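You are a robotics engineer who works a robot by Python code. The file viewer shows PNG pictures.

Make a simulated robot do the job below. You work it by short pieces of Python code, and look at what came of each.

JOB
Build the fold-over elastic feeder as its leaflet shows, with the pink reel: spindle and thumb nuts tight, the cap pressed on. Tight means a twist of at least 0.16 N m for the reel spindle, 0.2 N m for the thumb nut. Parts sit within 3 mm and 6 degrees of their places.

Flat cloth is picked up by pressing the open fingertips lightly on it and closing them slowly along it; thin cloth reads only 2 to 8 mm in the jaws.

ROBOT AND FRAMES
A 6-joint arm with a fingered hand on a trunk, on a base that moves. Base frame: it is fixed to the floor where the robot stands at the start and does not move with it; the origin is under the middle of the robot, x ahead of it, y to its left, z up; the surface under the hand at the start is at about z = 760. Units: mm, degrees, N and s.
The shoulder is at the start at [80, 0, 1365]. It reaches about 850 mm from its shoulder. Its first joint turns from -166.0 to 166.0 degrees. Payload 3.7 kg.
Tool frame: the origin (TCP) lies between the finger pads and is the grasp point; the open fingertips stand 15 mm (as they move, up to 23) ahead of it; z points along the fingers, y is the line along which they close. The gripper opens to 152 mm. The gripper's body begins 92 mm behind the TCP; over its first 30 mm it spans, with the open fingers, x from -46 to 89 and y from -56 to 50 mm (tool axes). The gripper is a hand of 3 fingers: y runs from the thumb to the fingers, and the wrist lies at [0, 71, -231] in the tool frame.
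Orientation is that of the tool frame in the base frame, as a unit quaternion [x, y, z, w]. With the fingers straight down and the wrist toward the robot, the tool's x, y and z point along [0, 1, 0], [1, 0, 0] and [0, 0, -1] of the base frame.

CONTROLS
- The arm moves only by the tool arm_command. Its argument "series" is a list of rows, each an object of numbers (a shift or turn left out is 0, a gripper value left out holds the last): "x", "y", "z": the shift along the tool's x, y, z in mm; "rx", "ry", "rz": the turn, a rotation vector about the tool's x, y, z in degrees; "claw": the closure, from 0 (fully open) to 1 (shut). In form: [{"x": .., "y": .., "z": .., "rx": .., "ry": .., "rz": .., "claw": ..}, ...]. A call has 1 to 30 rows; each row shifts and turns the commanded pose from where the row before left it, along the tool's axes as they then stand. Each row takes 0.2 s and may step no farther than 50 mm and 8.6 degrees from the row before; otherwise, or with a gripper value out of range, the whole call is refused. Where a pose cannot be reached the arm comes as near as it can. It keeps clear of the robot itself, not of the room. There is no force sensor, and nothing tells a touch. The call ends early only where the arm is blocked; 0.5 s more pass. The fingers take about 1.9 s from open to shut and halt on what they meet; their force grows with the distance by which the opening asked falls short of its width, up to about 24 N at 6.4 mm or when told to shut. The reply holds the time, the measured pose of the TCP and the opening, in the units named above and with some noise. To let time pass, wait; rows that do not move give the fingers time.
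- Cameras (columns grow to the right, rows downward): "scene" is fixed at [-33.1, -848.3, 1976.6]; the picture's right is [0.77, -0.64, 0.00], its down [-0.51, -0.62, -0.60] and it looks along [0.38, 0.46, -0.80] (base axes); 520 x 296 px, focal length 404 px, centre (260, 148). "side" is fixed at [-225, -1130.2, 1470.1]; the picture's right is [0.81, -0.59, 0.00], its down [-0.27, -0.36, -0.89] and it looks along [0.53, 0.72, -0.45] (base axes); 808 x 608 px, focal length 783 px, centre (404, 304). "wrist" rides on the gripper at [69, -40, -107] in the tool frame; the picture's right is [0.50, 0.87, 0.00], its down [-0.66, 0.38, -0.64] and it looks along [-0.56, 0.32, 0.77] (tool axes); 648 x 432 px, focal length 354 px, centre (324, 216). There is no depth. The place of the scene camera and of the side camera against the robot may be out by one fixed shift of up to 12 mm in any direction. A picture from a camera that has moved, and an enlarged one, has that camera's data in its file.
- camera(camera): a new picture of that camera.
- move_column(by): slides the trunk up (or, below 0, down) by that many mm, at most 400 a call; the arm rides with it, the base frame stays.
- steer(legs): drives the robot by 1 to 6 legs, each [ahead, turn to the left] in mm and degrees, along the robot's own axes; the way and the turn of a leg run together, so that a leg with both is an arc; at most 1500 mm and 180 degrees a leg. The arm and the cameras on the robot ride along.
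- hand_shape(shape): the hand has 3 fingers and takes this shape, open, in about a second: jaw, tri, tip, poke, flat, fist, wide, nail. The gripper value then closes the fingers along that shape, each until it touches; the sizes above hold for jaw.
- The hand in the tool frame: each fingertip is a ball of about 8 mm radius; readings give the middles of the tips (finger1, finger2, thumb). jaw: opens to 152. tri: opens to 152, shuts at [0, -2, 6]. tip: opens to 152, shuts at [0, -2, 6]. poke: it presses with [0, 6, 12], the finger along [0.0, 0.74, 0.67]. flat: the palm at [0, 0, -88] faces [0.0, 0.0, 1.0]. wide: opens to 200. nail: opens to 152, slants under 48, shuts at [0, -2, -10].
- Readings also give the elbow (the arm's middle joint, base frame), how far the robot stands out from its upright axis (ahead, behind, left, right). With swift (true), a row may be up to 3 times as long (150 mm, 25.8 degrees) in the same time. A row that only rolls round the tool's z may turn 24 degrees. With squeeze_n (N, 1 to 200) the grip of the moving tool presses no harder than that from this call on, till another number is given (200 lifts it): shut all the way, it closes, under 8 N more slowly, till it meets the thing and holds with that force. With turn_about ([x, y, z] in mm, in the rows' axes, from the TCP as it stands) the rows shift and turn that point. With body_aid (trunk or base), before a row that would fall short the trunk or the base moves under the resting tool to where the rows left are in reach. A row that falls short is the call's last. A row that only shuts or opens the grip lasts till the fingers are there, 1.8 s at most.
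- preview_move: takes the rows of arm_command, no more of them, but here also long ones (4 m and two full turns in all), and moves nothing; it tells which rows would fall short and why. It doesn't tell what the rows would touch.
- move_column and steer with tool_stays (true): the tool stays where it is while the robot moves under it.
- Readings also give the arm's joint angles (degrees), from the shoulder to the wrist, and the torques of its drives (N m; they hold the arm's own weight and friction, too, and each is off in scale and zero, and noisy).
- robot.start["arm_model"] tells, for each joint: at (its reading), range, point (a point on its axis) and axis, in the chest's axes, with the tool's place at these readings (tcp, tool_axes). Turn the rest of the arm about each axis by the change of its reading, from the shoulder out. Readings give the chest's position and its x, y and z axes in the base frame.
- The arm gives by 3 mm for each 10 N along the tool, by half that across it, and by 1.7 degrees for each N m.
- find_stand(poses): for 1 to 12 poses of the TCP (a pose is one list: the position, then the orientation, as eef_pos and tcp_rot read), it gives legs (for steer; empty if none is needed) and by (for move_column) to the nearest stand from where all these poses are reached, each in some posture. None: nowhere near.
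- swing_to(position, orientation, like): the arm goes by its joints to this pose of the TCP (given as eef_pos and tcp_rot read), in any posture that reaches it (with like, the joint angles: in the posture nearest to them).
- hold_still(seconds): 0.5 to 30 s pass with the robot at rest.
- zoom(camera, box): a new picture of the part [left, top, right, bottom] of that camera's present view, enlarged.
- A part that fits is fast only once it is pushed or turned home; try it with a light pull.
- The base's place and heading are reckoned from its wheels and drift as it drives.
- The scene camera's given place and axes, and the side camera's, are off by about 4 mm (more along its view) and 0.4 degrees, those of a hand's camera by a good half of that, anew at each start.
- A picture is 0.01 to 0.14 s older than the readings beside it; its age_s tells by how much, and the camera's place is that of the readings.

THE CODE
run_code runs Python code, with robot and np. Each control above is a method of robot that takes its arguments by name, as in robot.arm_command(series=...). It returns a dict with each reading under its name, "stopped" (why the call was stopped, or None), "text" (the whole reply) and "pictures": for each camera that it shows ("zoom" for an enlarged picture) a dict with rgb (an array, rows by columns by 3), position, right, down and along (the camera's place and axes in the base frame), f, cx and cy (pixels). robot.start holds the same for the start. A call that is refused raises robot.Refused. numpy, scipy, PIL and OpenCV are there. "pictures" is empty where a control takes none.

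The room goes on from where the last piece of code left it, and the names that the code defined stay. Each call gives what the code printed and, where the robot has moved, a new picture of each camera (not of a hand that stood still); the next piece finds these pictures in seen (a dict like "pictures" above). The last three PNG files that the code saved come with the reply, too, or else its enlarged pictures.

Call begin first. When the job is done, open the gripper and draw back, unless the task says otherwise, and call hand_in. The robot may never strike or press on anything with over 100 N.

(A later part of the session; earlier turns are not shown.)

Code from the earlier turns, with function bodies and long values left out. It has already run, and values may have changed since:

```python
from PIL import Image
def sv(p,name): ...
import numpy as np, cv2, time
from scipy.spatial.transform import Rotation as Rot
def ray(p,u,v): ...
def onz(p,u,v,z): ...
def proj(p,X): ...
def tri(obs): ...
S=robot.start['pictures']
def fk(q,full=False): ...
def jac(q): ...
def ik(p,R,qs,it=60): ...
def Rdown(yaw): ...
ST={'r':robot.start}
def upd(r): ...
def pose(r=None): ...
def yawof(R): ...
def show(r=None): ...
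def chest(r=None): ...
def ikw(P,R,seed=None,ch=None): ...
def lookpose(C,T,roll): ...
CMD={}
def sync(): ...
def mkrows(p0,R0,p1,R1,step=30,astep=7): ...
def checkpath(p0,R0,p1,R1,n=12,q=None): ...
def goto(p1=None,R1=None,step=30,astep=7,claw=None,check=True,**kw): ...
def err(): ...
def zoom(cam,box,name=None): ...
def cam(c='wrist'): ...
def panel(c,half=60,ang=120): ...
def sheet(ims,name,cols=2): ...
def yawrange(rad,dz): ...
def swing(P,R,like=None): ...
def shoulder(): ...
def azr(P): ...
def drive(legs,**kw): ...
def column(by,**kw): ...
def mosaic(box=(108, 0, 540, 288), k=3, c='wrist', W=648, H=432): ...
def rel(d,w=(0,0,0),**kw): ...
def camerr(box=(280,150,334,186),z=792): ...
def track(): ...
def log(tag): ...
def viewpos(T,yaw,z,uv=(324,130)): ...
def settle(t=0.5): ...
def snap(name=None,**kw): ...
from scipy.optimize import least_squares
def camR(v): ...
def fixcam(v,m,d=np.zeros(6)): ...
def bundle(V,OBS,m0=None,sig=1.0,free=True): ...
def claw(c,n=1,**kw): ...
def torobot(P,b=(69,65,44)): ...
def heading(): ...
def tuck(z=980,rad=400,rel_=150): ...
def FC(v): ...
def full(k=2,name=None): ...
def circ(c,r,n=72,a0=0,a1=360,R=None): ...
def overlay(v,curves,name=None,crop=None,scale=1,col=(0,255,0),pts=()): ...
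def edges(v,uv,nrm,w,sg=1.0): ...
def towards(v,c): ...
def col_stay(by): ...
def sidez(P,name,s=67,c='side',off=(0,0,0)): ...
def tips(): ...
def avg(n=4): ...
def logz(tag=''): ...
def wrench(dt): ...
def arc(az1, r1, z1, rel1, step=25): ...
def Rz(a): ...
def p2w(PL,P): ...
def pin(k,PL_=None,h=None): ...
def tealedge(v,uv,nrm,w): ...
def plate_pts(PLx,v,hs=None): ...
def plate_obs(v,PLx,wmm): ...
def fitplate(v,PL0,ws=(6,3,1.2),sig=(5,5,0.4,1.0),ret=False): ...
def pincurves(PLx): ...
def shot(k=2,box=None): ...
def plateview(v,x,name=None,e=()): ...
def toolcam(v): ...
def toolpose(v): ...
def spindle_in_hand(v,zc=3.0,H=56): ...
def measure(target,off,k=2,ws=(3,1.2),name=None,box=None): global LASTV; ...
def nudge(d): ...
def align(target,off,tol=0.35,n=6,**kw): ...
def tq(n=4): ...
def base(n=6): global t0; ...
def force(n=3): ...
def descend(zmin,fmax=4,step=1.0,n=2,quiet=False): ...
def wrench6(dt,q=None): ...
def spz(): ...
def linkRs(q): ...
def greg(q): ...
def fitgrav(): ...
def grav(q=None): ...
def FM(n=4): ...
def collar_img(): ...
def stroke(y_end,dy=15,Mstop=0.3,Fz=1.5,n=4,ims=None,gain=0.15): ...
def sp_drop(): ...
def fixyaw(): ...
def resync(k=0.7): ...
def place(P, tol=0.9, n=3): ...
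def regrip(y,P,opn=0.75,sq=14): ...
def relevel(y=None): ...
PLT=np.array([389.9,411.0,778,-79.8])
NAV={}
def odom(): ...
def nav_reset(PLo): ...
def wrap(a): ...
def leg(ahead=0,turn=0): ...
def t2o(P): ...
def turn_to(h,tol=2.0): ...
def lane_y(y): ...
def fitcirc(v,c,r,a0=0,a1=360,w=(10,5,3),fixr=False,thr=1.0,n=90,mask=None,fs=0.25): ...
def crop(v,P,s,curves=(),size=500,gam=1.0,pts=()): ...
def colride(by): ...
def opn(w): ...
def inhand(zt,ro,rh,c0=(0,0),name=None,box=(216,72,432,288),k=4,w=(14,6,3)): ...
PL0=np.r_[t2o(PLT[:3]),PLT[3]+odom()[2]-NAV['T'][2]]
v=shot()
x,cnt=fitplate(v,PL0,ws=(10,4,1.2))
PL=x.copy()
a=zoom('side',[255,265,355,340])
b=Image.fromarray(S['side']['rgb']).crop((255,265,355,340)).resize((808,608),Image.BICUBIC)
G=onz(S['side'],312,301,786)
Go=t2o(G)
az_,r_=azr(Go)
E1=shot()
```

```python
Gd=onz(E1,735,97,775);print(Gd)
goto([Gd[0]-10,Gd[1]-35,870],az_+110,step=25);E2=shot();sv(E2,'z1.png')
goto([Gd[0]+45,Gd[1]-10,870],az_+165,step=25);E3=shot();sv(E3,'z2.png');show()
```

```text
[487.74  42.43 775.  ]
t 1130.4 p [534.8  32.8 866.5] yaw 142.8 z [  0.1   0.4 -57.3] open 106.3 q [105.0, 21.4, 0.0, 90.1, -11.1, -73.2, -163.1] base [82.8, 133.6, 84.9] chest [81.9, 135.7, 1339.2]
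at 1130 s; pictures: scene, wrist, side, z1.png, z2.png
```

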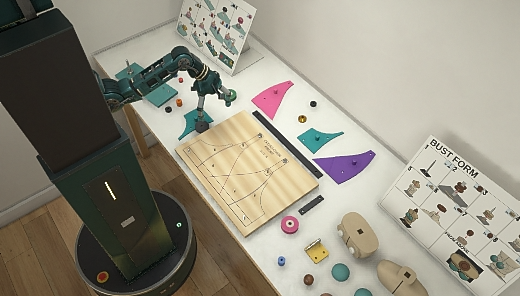

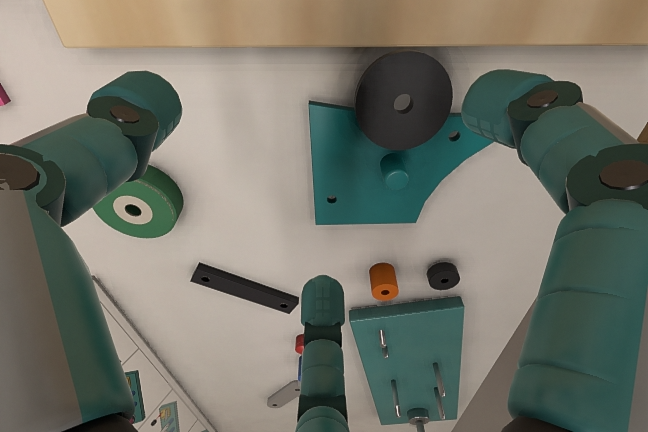

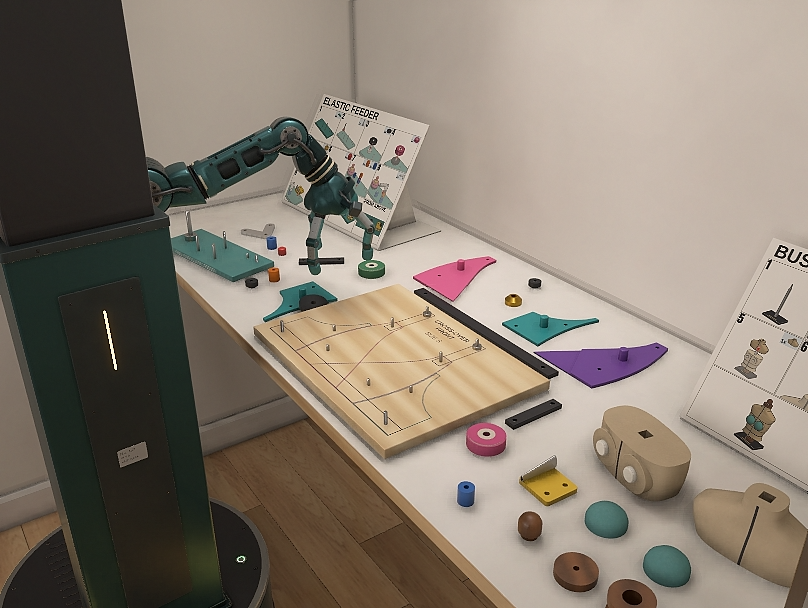

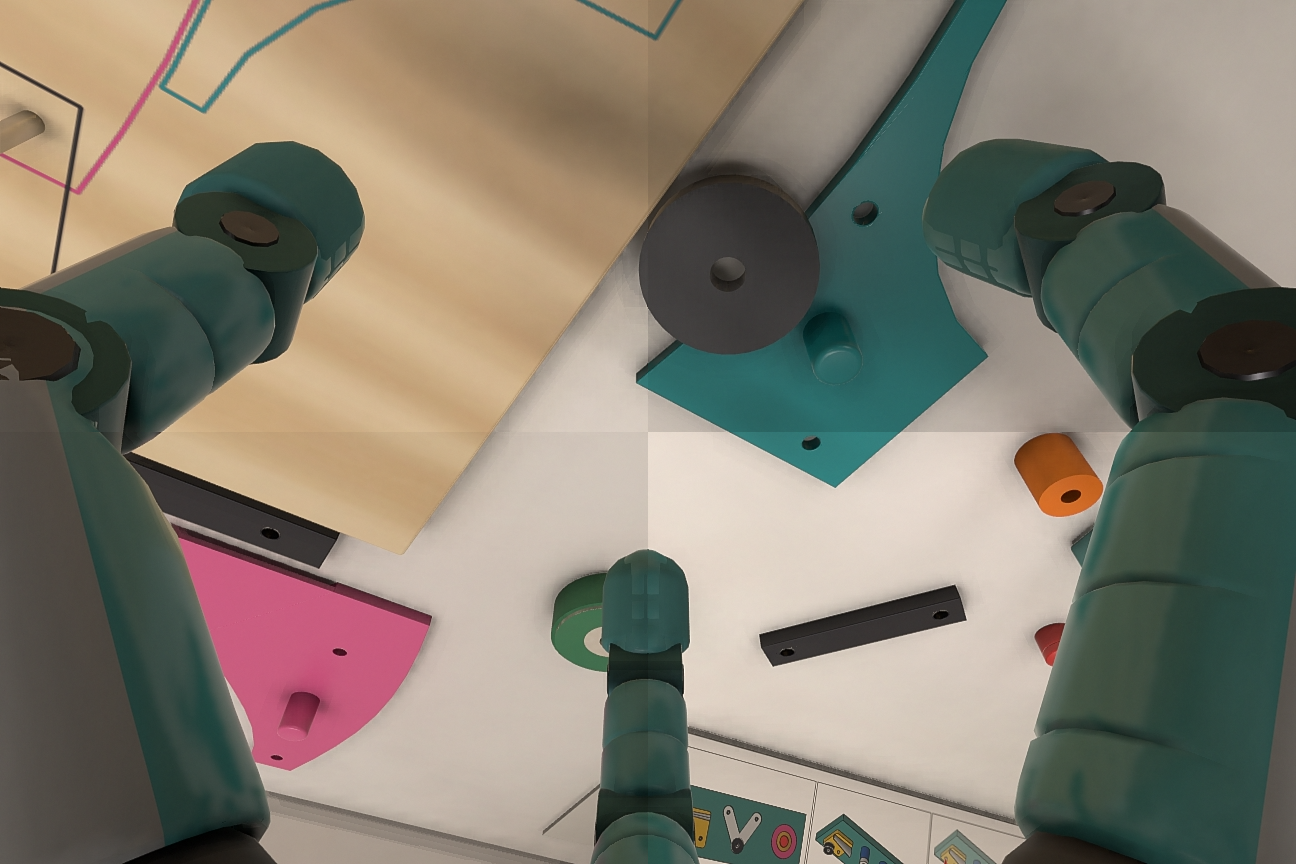

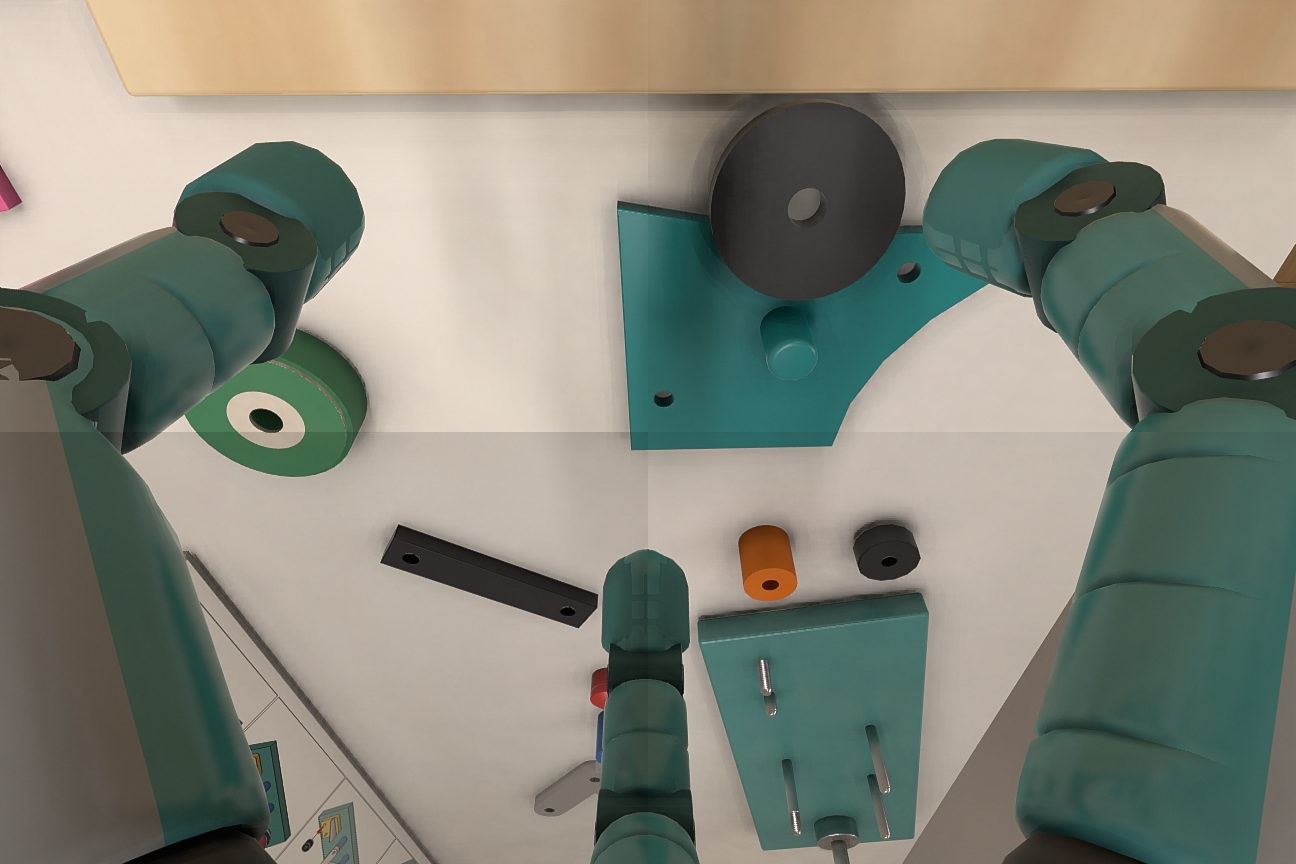

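```python
EV=[E1,E2,E3]
EO=[dict(h=(735,97),knob=(802,217),t1=(609,188),t2=(747,366),t3=(913,270),h1=(742,312),h2=(864,88),org=(938,421),b=(307,305)),
dict(h=(728,274),knob=(836,361),t1=(636,381),t2=(835,487),t3=(987,356),h1=(811,442),h2=(865,212),org=(1071,496),b=(403,553)),
dict(h=(807,207),knob=(792,358),t1=(618,208),t2=(631,450),t3=(833,445),h1=(663,399),h2=(908,272),org=(771,585),b=(130,94))]
del EO[0]['b']
def bundle2(V,OBS):
    names=sorted({k for o in OBS for k in o if sum(k in oo for oo in OBS)>1})
    X0=np.array([tri([(v,*o[k]) for v,o in zip(V,OBS) if k in o])[0] for k in names]);n=len(V)
    def sh(v,d):
        o=dict(v);o['position']=v['position']+d;return o
    def res(x):
        Dd=x[:3*n].reshape(-1,3);Xx=x[3*n:].reshape(-1,3);out=[Dd.ravel()/.6]
        for v,o,d in zip(V,OBS,Dd):
            for k,uv in o.items():
                if k in names: out.append((proj(sh(v,d),Xx[names.index(k)])-uv)/0.8)
        return np.concatenate(out)
    s=least_squares(res,np.r_[np.zeros(3*n),X0.ravel()],loss='soft_l1');print('rms',np.sqrt(np.mean(s.fun[3*n:]**2)),s.x[:3*n])
    return [sh(v,d) for v,d in zip(V,s.x[:3*n].reshape(-1,3))],dict(zip(names,s.x[3*n:].reshape(-1,3)))
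EV2,EX=bundle2(EV,EO)
for k in EX: print(k,EX[k])
def fit3d(views,c,n0,rr,w=(8,4,3),far=(True,False)):
    x=np.r_[c,n0]
    Rf=lambda x:Rot.from_rotvec(np.radians([x[3],x[4],0])).as_matrix()
    for ww in w:
        ob=[]
        for v in views:
            for r,fr in zip(rr,far):
                a=towards(v,x[:3]);a0,a1=(a+70,a+290) if fr else (0,360)
                uv=proj(v,circ(x[:3],r,80,a0,a1,Rf(x)));tg=proj(v,circ(x[:3],r,80,a0+.5,a1+.5,Rf(x)))-uv;nr=np.c_[tg[:,1],-tg[:,0]];nr/=np.linalg.norm(nr,axis=1)[:,None]
                e,s=edges(v,uv,nr,ww if fr else min(ww,4));ob.append((v,r,a0,a1,e,nr,s>1))
        f=lambda x:np.concatenate([np.sum((proj(v,circ(x[:3],r,80,a0,a1,Rf(x)))-e)*nr,1)[k] for v,r,a0,a1,e,nr,k in ob])
        s=least_squares(f,x,loss='cauchy',f_scale=0.7*max(1,ww/4));x=s.x
    return x,Rf(x),np.mean(abs(s.fun)<.8)
xd,Rd,q=fit3d(EV2,EX['h'],[10,0],(28,5.6));print(xd,Rd[:,2],q)
sheet([crop(v,xd[:3],50,[circ(xd[:3],28,R=Rd),circ(xd[:3]-8*Rd[:,2],28,R=Rd),circ(xd[:3],5.6,R=Rd)],500,.6) for v in EV2],'z1.png',3)
zb=EX['b'][2];be=[onz(EV2[2],*u,zb) for u in [(300,95),(1290,90)]];print(be)
te=[onz(EV2[2],*u,EX['t1'][2]) for u in [(618,208),(710,222),(900,233)]];print(te)
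```

```text
rms 0.6927161588925492 [ 0.29 -0.05  0.24 -0.1  -0.53 -0.31 -0.17  0.67  0.05]
b [661.85 -10.76 779.11]
h [488.3   42.85 773.85]
h1 [538.1  114.03 766.1 ]
h2 [454.22  72.13 765.82]
knob [493.9   87.17 785.14]
org [501.82 205.68 785.15]
t1 [543.49  39.22 766.7 ]
t2 [553.15 137.34 766.66]
t3 [475.07 143.52 767.72]
[488.33  42.85 774.66  10.08  -2.29] [-0.04 -0.17  0.98] 0.8708333333333333
[array([618.77,  -5.32, 779.11]), array([368.05,  24.06, 779.11])]
[array([543.66,  39.34, 766.7 ]), array([516.41,  47.13, 766.7 ]), array([458.39,  57.8 , 766.7 ])]
at 1130 s; pictures: z1.png
```

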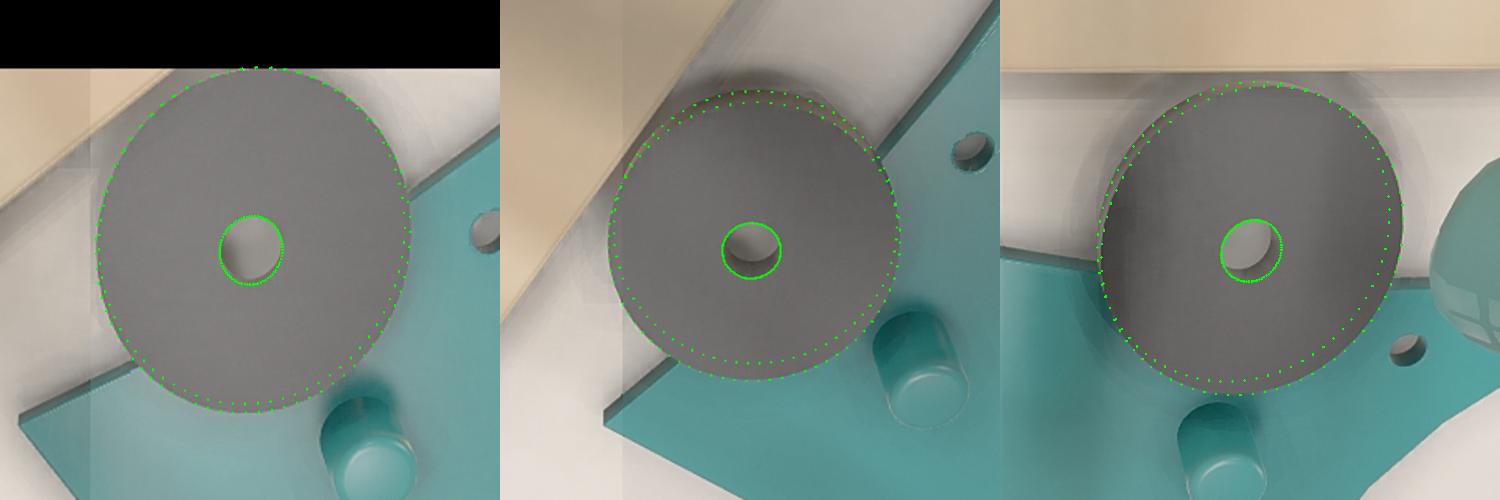

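```python
resync(1.0);relevel(113);opn(6);print(tips())
cdir=np.array([np.cos(np.radians(-6.7)),np.sin(np.radians(-6.7)),0]);cn=np.array([-cdir[1],cdir[0],0])
Dc=np.array([488.4,43.3,0])
Ps=Dc-50*cdir-0.5*cn
goto(Ps+[0,0,815],113,step=15);colride(-15);place(Ps+[0,0,798]);base()
descend(781.8,1.5,step=2,n=2);show()
v=shot();overlay(v,[circ(xd[:3],28,R=Rd)],'z1.png')
sidez([420,75,790],'z2.png',s=60)
```

```text
[[ 7.8  5.5  3.9]
 [-8.2  4.2  5.2]
 [ 0.4 -9.5  5.8]]
z 796.0 meas 794.9 F [-0.16  0.23  0.23]
z 794.0 meas 793.8 F [-0.21  0.16  0.77]
z 792.0 meas 791.9 F [-0.02  0.05  0.24]
z 790.0 meas 789.3 F [0.06 0.18 0.19]
z 788.0 meas 787.3 F [ 0.04 -0.04 -0.06]
z 786.0 meas 786.2 F [ 0.08  0.16 -0.13]
z 784.0 meas 784.8 F [-0.22  0.23  1.02]
z 782.0 meas 782.3 F [-0.22  0.25  1.23]
z 781.8 meas 782.2 F [ 0.01 -0.21 -0.45]
t 1157.3 p [438.6  46.3 782.2] yaw 113.2 z [ -0.2  -0.2 -57.3] open 5.3 q [102.7, 7.0, 0.0, 95.7, -30.3, -76.1, -130.6] base [82.8, 133.6, 84.9] chest [81.7, 136.7, 1324.1]
at 1158 s; pictures: scene, wrist, side, z1.png, z2.png
```

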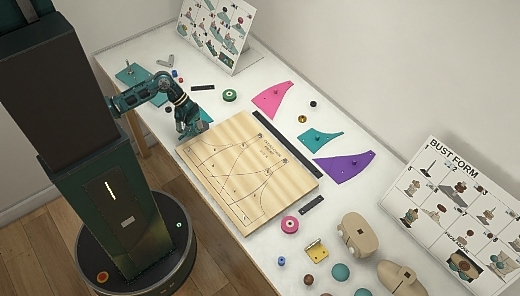

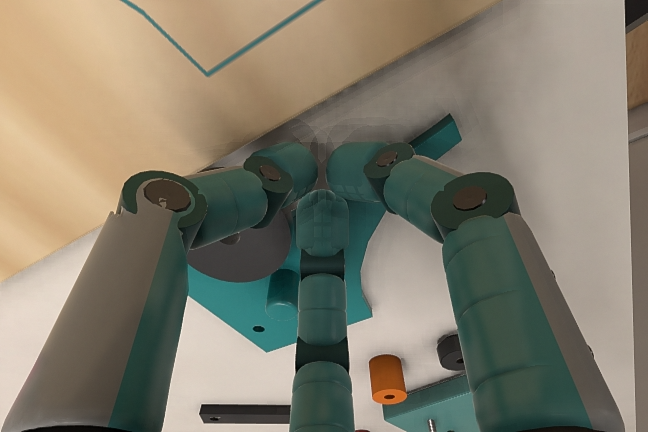

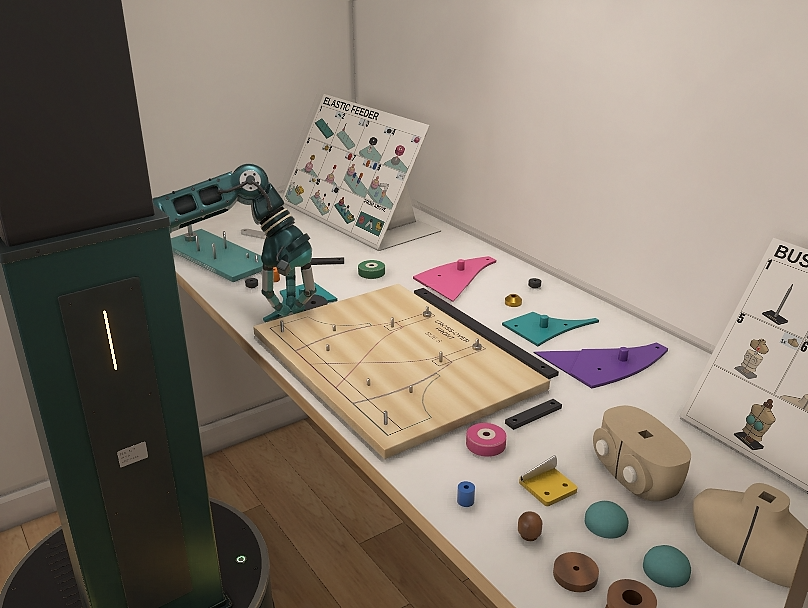

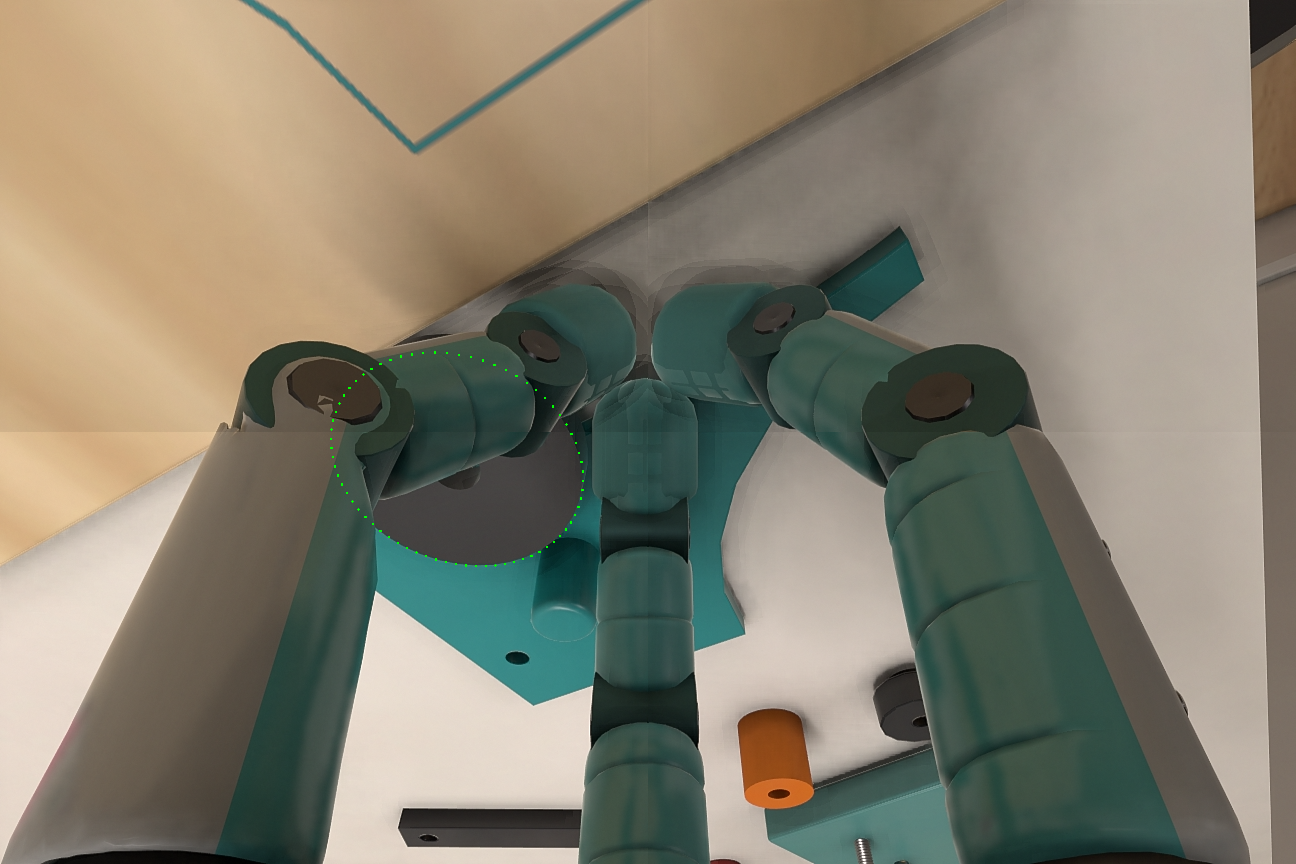

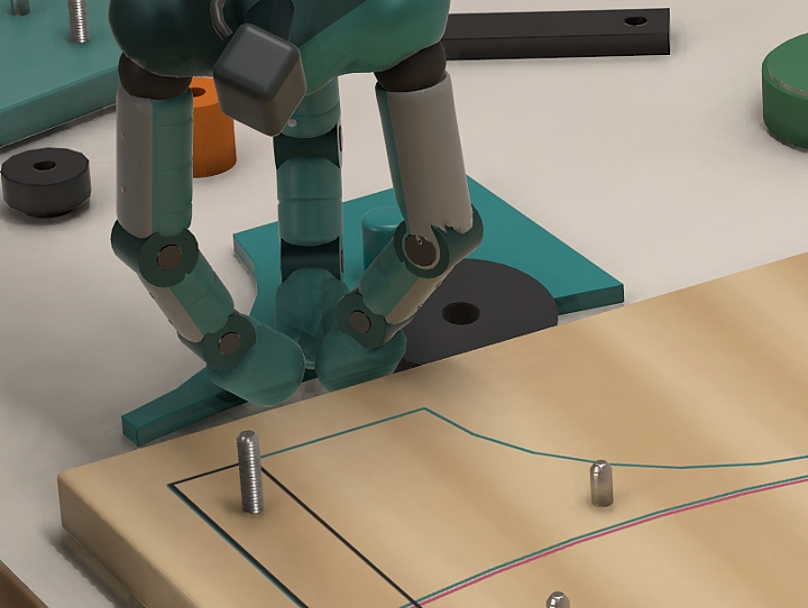

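```python
base();fitgrav();ims=[]
goto(Ps+[0,0,781.3],check=False);print(force())
for s_ in (15,25,35,45,55):
    goto(Ps+s_*cdir+[0,0,781.3],step=2.5,check=False);F,M=FM(2);print(s_,pose()[0],F)
    ims.append(Image.fromarray(zoom('wrist',[108,108,432,380])['rgb']).resize((486,408)))
    if np.linalg.norm(F)>4: break
sheet(ims,'z1.png',3);sidez([470,75,790],'z2.png',s=60)
```

```text
[ 0.26 -0.11  0.04]
15 [452.9  46.6 781.6] [ 0.61 -0.12  0.02]
25 [463.7  45.  781. ] [-0.11  0.18  1.48]
35 [472.6  43.6 781. ] [-0.22  0.36  0.67]
45 [482.2  44.1 780.2] [ 0.36 -0.21  0.99]
55 [493.4  42.5 781. ] [ 1.12 -0.89  0.63]
at 1174 s; pictures: scene, wrist, side, z1.png, z2.png
```

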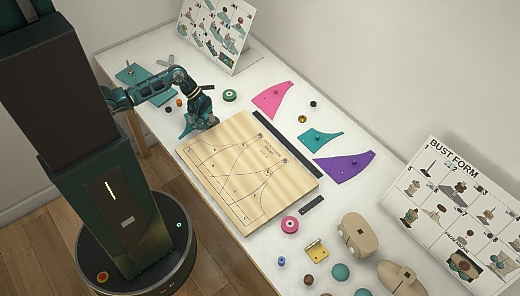

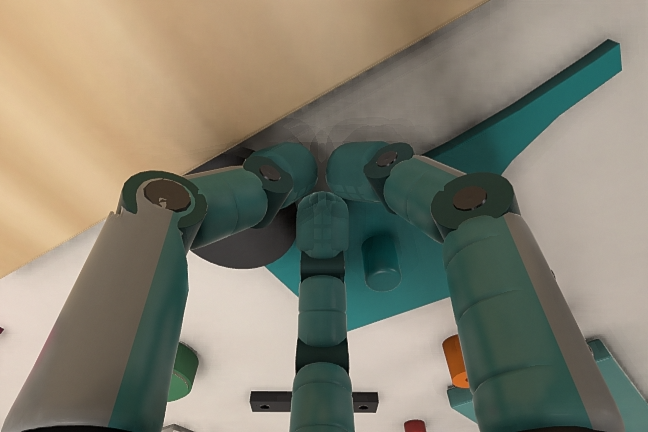

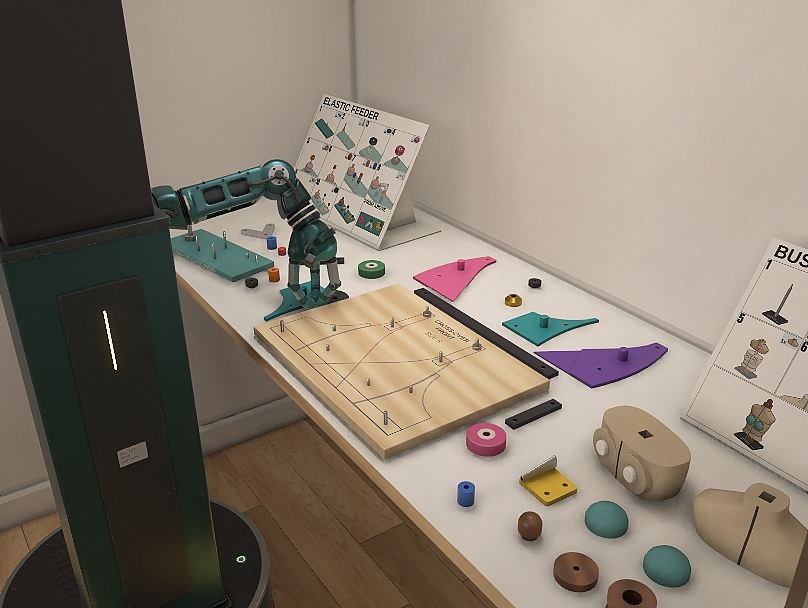

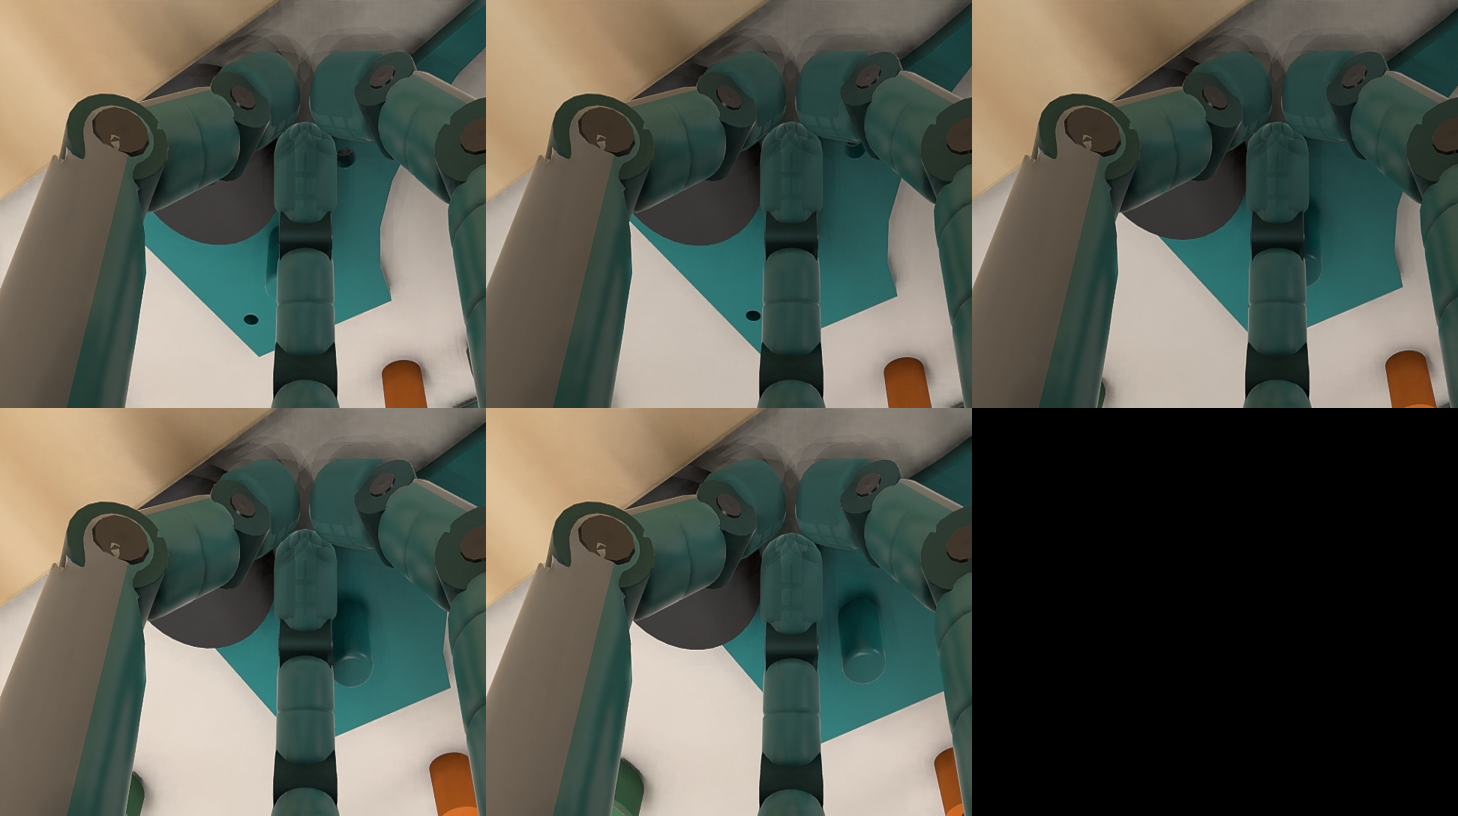

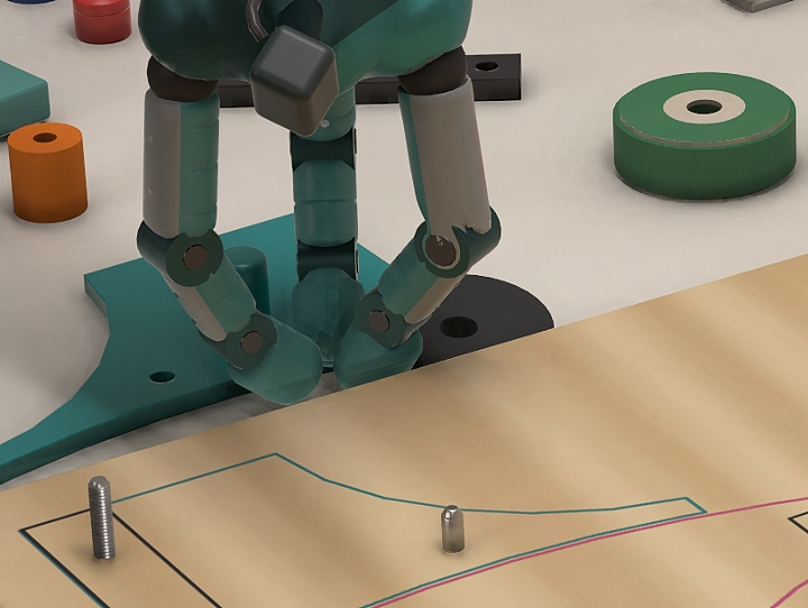

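```python
ims=[]
for s_ in (65,75,85,95,103):
    goto(Ps+s_*cdir+[0,0,781.3],step=2.5,check=False);F,M=FM(2);print(s_,pose()[0],F)
    if np.linalg.norm(F)>4: break
goto(CMD['p']-6*cdir,step=3,check=False);goto(CMD['p']+[0,0,40],step=8);opn(110)
goto([545,20,880],125,step=20);E4=shot();sv(E4,'z1.png')
a=zoom('side',[265,265,375,348],'z2.png')
```

```text
65 [502.   41.  781.9] [-0.05  0.11  1.29]
75 [512.5  40.1 779.3] [0.23 0.32 0.85]
85 [522.7  40.8 781.3] [ 0.15 -0.31  1.3 ]
95 [531.   39.7 782.5] [-0.01  0.25  1.62]
103 [541.1  37.7 781.7] [-0.7   0.23  2.5 ]
at 1191 s; pictures: scene, wrist, side, z1.png, z2.png
```

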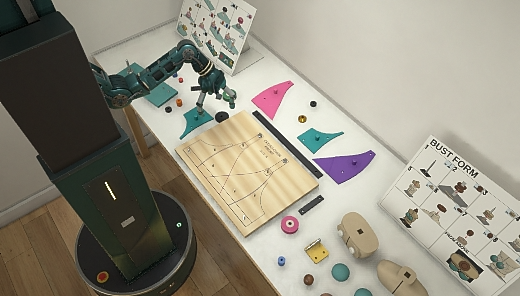

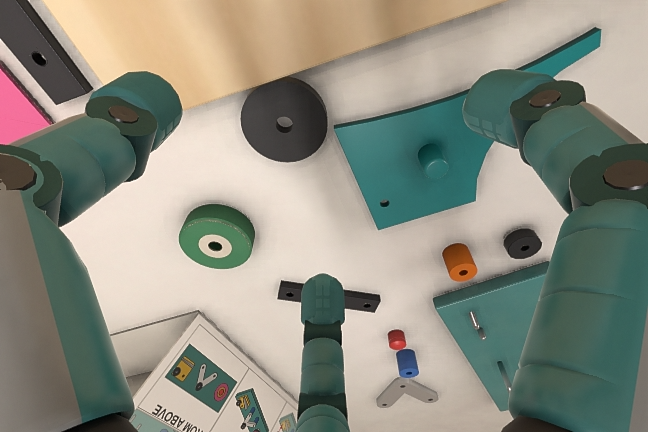

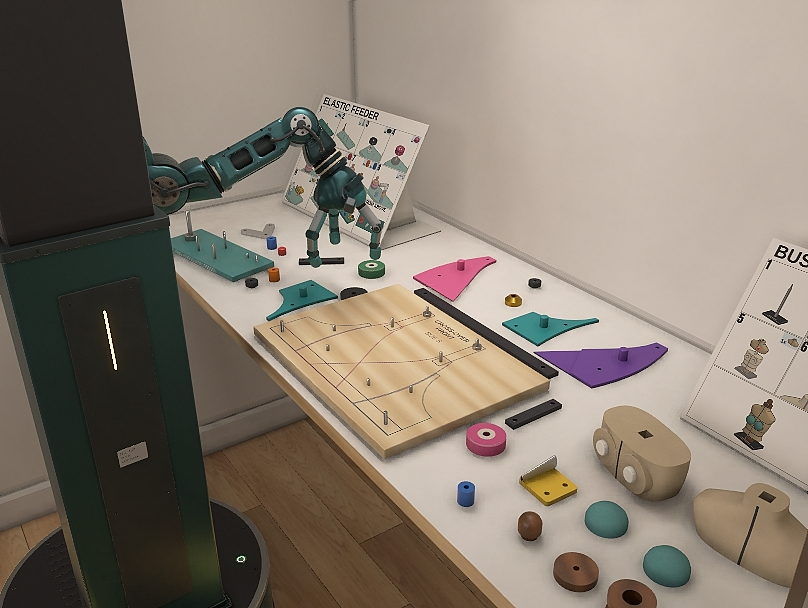

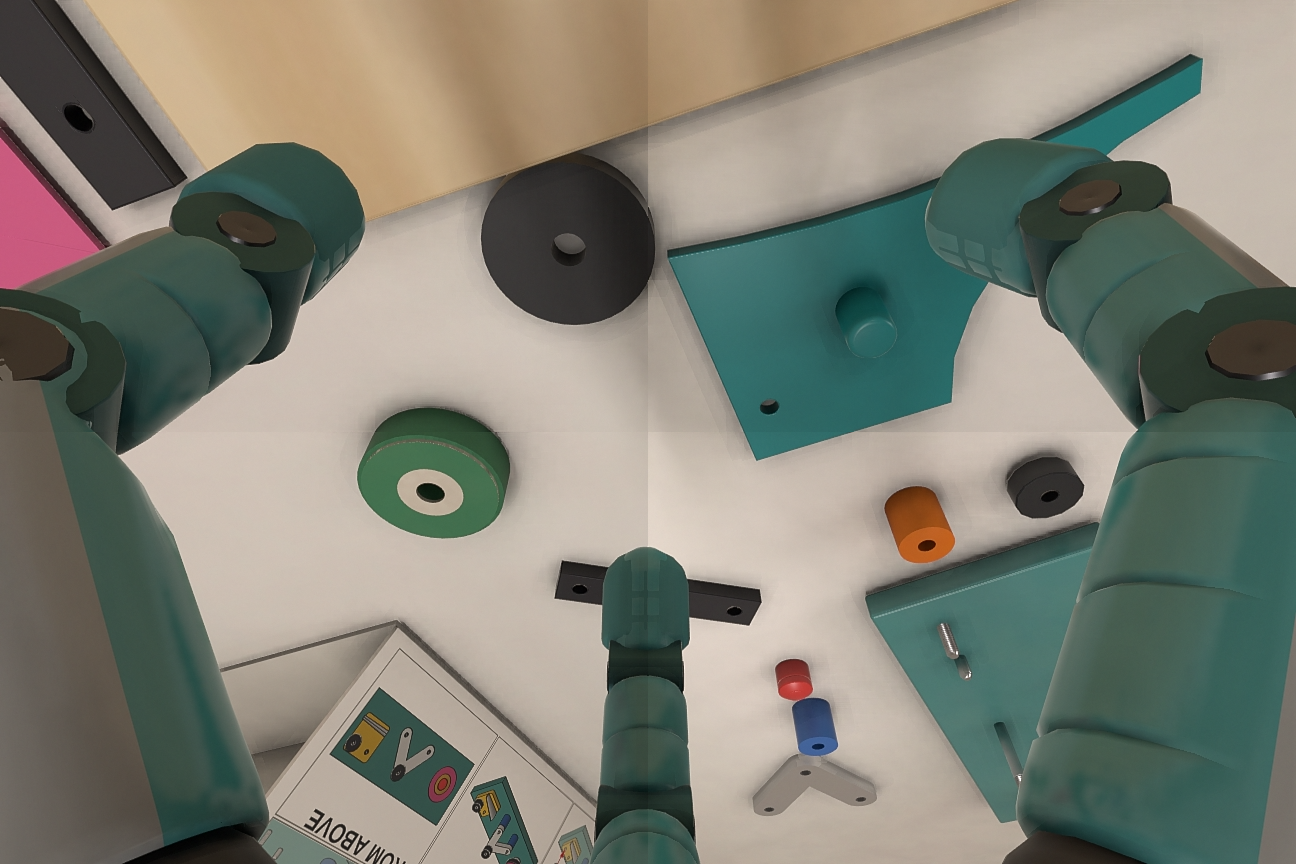

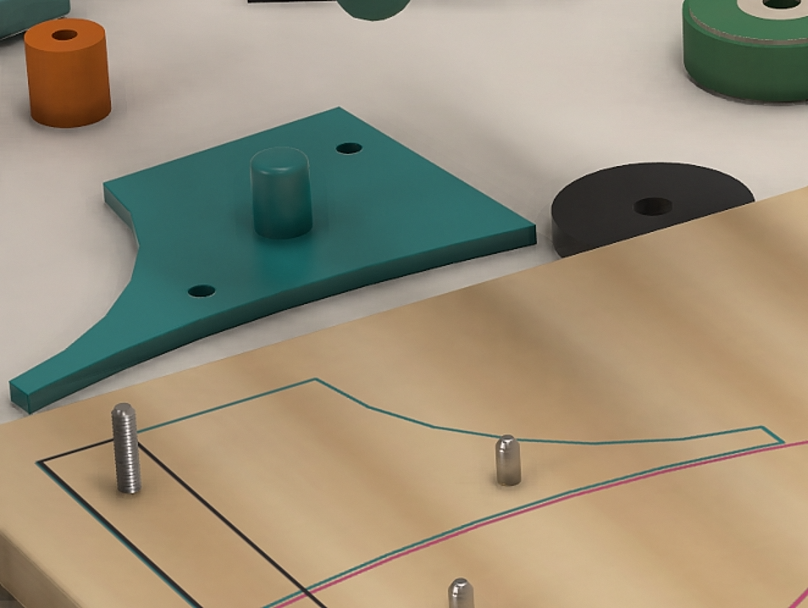

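```python
c0=onz(E4,569,249,769);c,r,q,e=fitcirc(E4,c0,5.6,w=(4,3));a=towards(E4,c);c2,r2,q2,e=fitcirc(E4,c,28,a+70,a+290,w=(5,3));print(c,r,q,c2,r2,q2)
b1,b2=onz(E4,370,220,779.3),onz(E4,1013,0,779.3);bd=(b1-b2)/np.linalg.norm(b1-b2);bn=np.array([-bd[1],bd[0],0]);print(b1,b2,'dist to board',(c2-b1)@bn)
tc=[onz(E4,*u,766.7) for u in [(668,258),(757,460),(951,402),(810,225)]];print(tc,'green',onz(E4,430,492,781))
```

```text
[579.04  30.66 769.  ] 5.64 0.91 [579.06  30.74 769.  ] 28.15 1.0
[625.48  -6.7  779.3 ] [443.06  14.35 779.3 ] dist to board 31.876105139629693
[array([551.22,  47.87, 766.7 ]), array([554.04, 145.99, 766.7 ]), array([476.1, 148.6, 766.7]), array([505.21,  56.42, 766.7 ])] green [676.38  94.5  781.  ]
at 1191 s; pictures: none, as the robot has not moved
```

```python
H=np.r_[c2[:2],0]+8*bn+1.5*bd;print(H,azr(H))
opn(71);goto(H+[0,0,830],143,step=15);colride(-40);relevel(143);place(H+[0,0,790]);base();descend(779,1.8,step=3,n=2);descend(771,1.8,n=3)
zt=CMD['p'][2]
nudge([0,0,1.5]);claw(1.0,squeeze_n=3);settle();print(ST['r']['opening'],tips())
opn(63);nudge([0,0,-2.0]);print(force());claw(1.0,squeeze_n=7);settle();print(ST['r']['opening'],tips(),force())
ch,c,t=inhand(5,28,5.6,name='z1.png')
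sidez([520,65,790],'z2.png',s=60)
```

```text
[581.46  38.52   0.  ] (np.float64(-19.839144443672105), np.float64(523.851358761376))
z 787.0 meas 787.1 F [-0.15  0.01  0.99]
z 784.0 meas 784.4 F [ 0.05 -0.03  0.21]
z 781.0 meas 780.9 F [ 0.21 -0.1   0.12]
z 779.0 meas 779.9 F [ 0.42  0.01 -0.09]
z 778.0 meas 778.1 F [-0.12  0.14  0.27]
z 777.0 meas 778.2 F [ 0.18 -0.17  0.01]
z 776.0 meas 777.3 F [ 0.2  -0.18 -0.06]
z 775.0 meas 775.6 F [ 0.22 -0.16  0.82]
z 774.0 meas 775.5 F [ 0.74 -0.65  0.02]
z 773.0 meas 775.8 F [-0.81  0.55  4.65]
52.8 [[ 31.9  17.9   6. ]
 [-21.1  12.    6.1]
 [  0.2 -36.5   5.8]]
[-1.93 -0.28  4.92]
50.1 [[ 32.9  19.4   5.4]
 [-20.9  11.6   5.1]
 [  0.2 -34.3   5.8]] [-0.75 -0.52  3.52]
hole [ 3.83 -1.3   5.  ] 3.15 0.41 outer [ 4.21 -1.42  5.  ] 27.87 0.37
at 1229 s; pictures: scene, wrist, side, z1.png, z2.png
```

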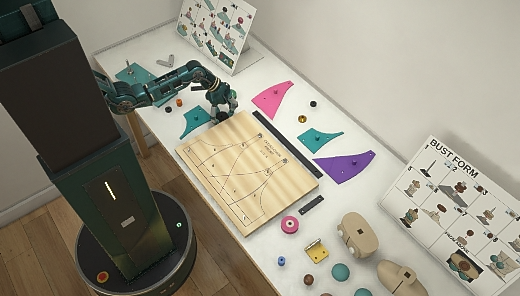

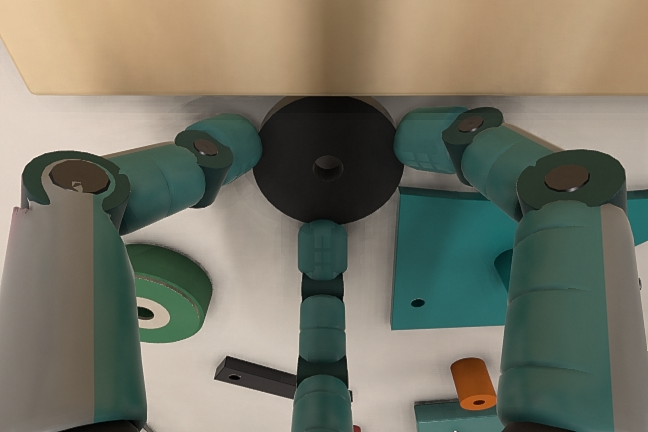

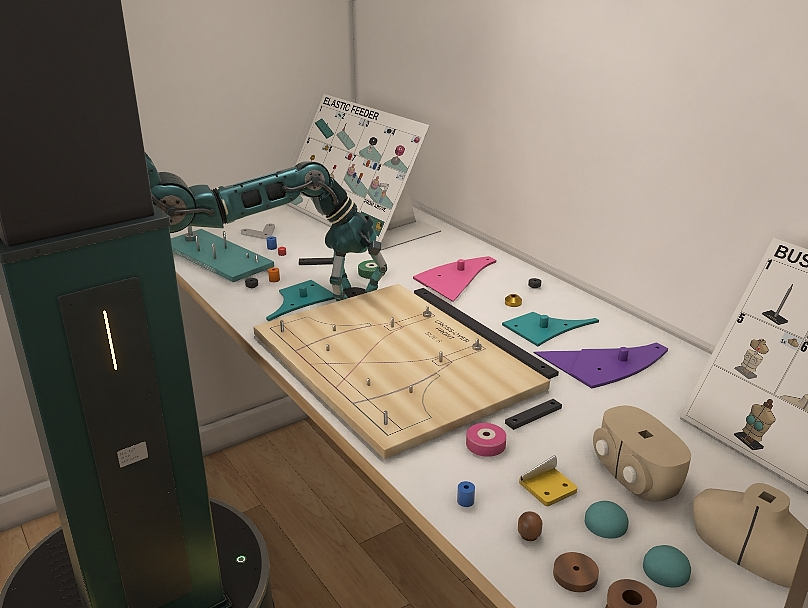

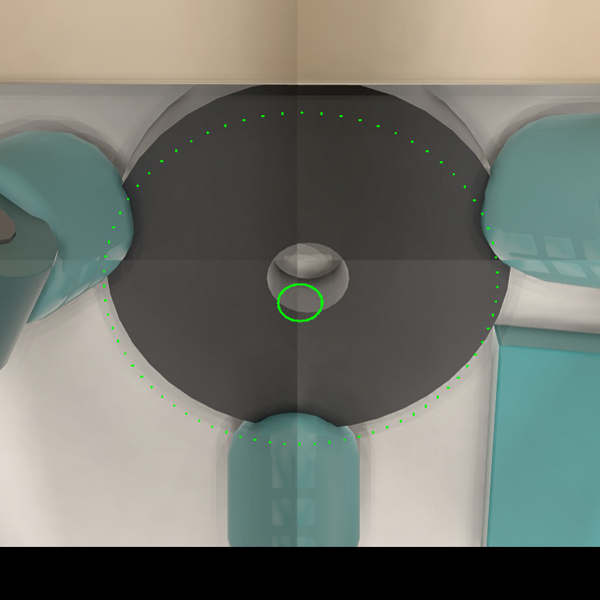

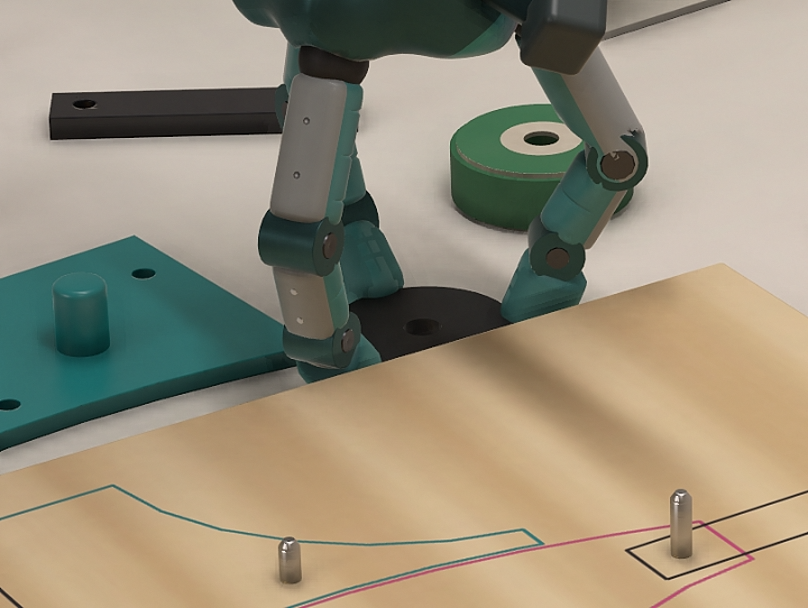

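```python
nudge([0,0,4]);print(force(),ST['r']['opening'])
goto(CMD['p']+[25,22,0],step=4,check=False);print(force(),ST['r']['opening'])
descend(771,1.5,n=2);opn(80);nudge([0,0,8])
def find_round(zt,ro,rh,guess,name=None,w=(20,8,3),k=3,box=(216,72,432,216)):
    v=shot(k,box if ro<20 else (108,0,540,288));c=np.r_[guess[:2],zt]
    if rh: c,r,q,e=fitcirc(v,c,rh,w=w,fixr=True)
    else: r=q=0
    a=towards(v,c);c2,r2,q2,e=fitcirc(v,c,ro,a+80,a+280,w=(6,3) if rh else w);p,R=toolpose(v);print('hole',c,q,'outer',c2,r2,q2,'rel',c2-p)
    if name: crop(v,c2,ro*1.4+6,[circ(c2,r2)]+([circ(c,rh)] if rh else []),600,.6).save(name)
    return c2,c2-p
c2,rel_=find_round(768.8,28,5.6,pose()[0]-8*bn-1.5*bd,'z1.png')
```

```text
[ 0.39 -0.05 -0.98] 51.1
[ 0.73 -0.21 -1.88] 50.8
z 775.5 meas 776.0 F [ 0.41 -0.09 -1.33]
z 774.5 meas 775.7 F [ 0.51 -0.27 -1.46]
z 773.5 meas 775.3 F [ 1.04 -0.57  0.35]
z 772.5 meas 775.2 F [ 0.06 -0.07  2.79]
hole [603.21  53.12 768.8 ] 1.0 outer [603.2   53.11 768.8 ] 28.26 1.0 rel [ -2.86  -8.09 -11.1 ]
at 1248 s; pictures: scene, wrist, side, z1.png
```

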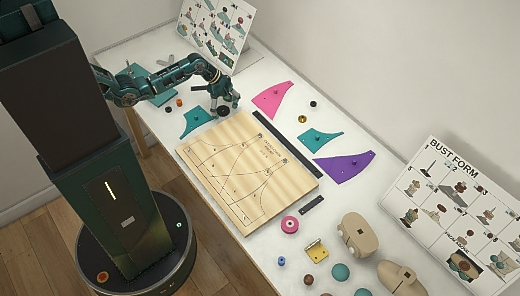

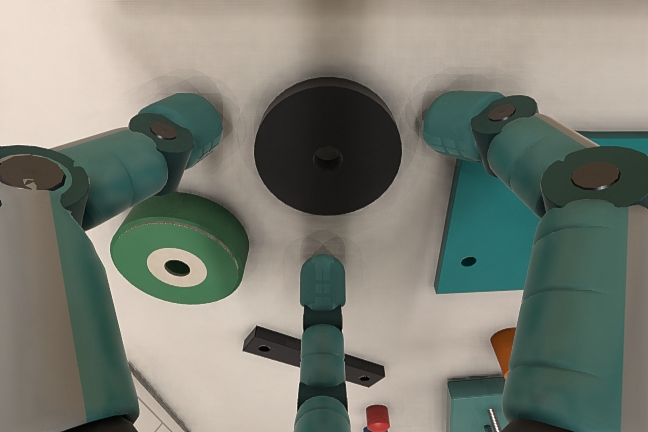

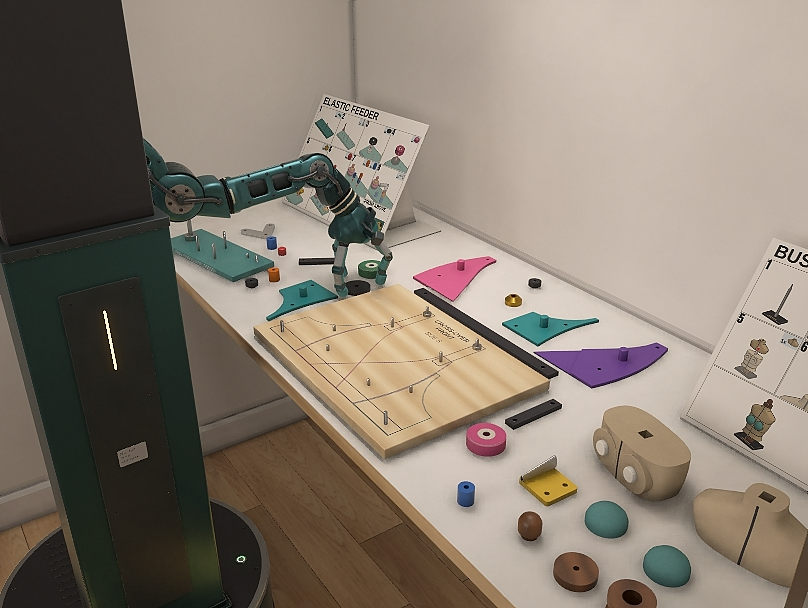

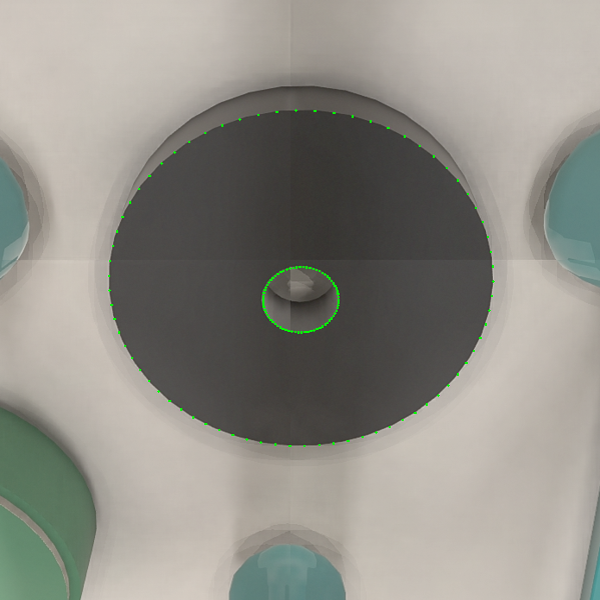

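```python
opn(70);nudge(np.r_[rel_[:2],0]);c2,rel_=find_round(768.8,28,5.6,c2);
if np.linalg.norm(rel_[:2])>0.6: nudge(np.r_[rel_[:2],0])
base();F=descend(768,4.0,n=3)
claw(1.0,squeeze_n=7);settle();print(ST['r']['opening'],tips(),force())
def inhand2(zt,ro,rh,c0=(0,0),name=None,w=(14,6,3),fit='outer'):
    t=toolcam(shot(3,(216,72,432,216)) if ro<20 else shot(2,(162,54,486,270)))
    if rh: ch,r2,q2,e=fitcirc(t,[c0[0],c0[1],zt],rh,w=w,fixr=True);ch,r2,q2,e=fitcirc(t,ch,rh,w=(3,))
    else: ch,r2,q2=np.array([c0[0],c0[1],zt]),0,0
    c,r,q,e=fitcirc(t,ch,ro,w=(6,3,2),n=150,fs=0.15)
    C=t['position'];s=ro/r if fit=='outer' else rh/r2;ct=C+s*((ch if rh else c)-C)
    print('hole',ch,r2,q2,'outer',c,r,q,'-> top centre',ct,'open',ST['r']['opening'])
    if name: crop(t,c,ro*1.4+4,[circ(c,r)]+([circ(ch,r2)] if rh else []),600,.6).save(name)
    return ct
inhand2(5,28,5.6)
goto(CMD['p']+[0,0,10],step=2,check=False);inhand2(5,28,5.6)
upd(robot.hold_still(seconds=10));inhand2(5,28,5.6,name='z1.png');print(tips())
```

```text
hole [604.61  53.7  768.8 ] 0.98 outer [604.63  53.71 768.8 ] 28.49 1.0 rel [  0.72   1.03 -12.21]
z 779.5 meas 780.3 F [0.02 0.22 0.58]
z 778.5 meas 779.8 F [ 0.14 -0.16 -0.37]
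z 777.5 meas 778.7 F [ 0.34 -0.25 -0.64]
z 776.5 meas 776.8 F [ 0.2  -0.18  0.06]
z 775.5 meas 776.1 F [0.31 0.18 0.98]
z 774.5 meas 775.4 F [-0.52 -0.02  2.95]
z 773.5 meas 775.2 F [-1.14  0.5   4.21]
50.0 [[ 30.9  18.3   6. ]
 [-28.   15.2   5.7]
 [  0.  -30.5   6. ]] [-0.32 -0.45  2.48]
hole [1.86 1.33 5.  ] 5.73 0.99 outer [1.89 1.39 5.  ] 28.18 0.92 -> top centre [2.29 1.07 4.28] open 49.9
hole [1.84 1.27 5.  ] 5.73 1.0 outer [1.88 1.37 5.  ] 28.16 0.95 -> top centre [2.22 1.03 4.36] open 49.8
hole [1.72 1.35 5.  ] 5.72 1.0 outer [1.74 1.4  5.  ] 28.16 0.93 -> top centre [2.1  1.12 4.36] open 50.4
[[ 30.9  18.3   6. ]
 [-28.   16.    5.9]
 [  0.  -30.5   6. ]]
at 1286 s; pictures: scene, wrist, side, z1.png
```

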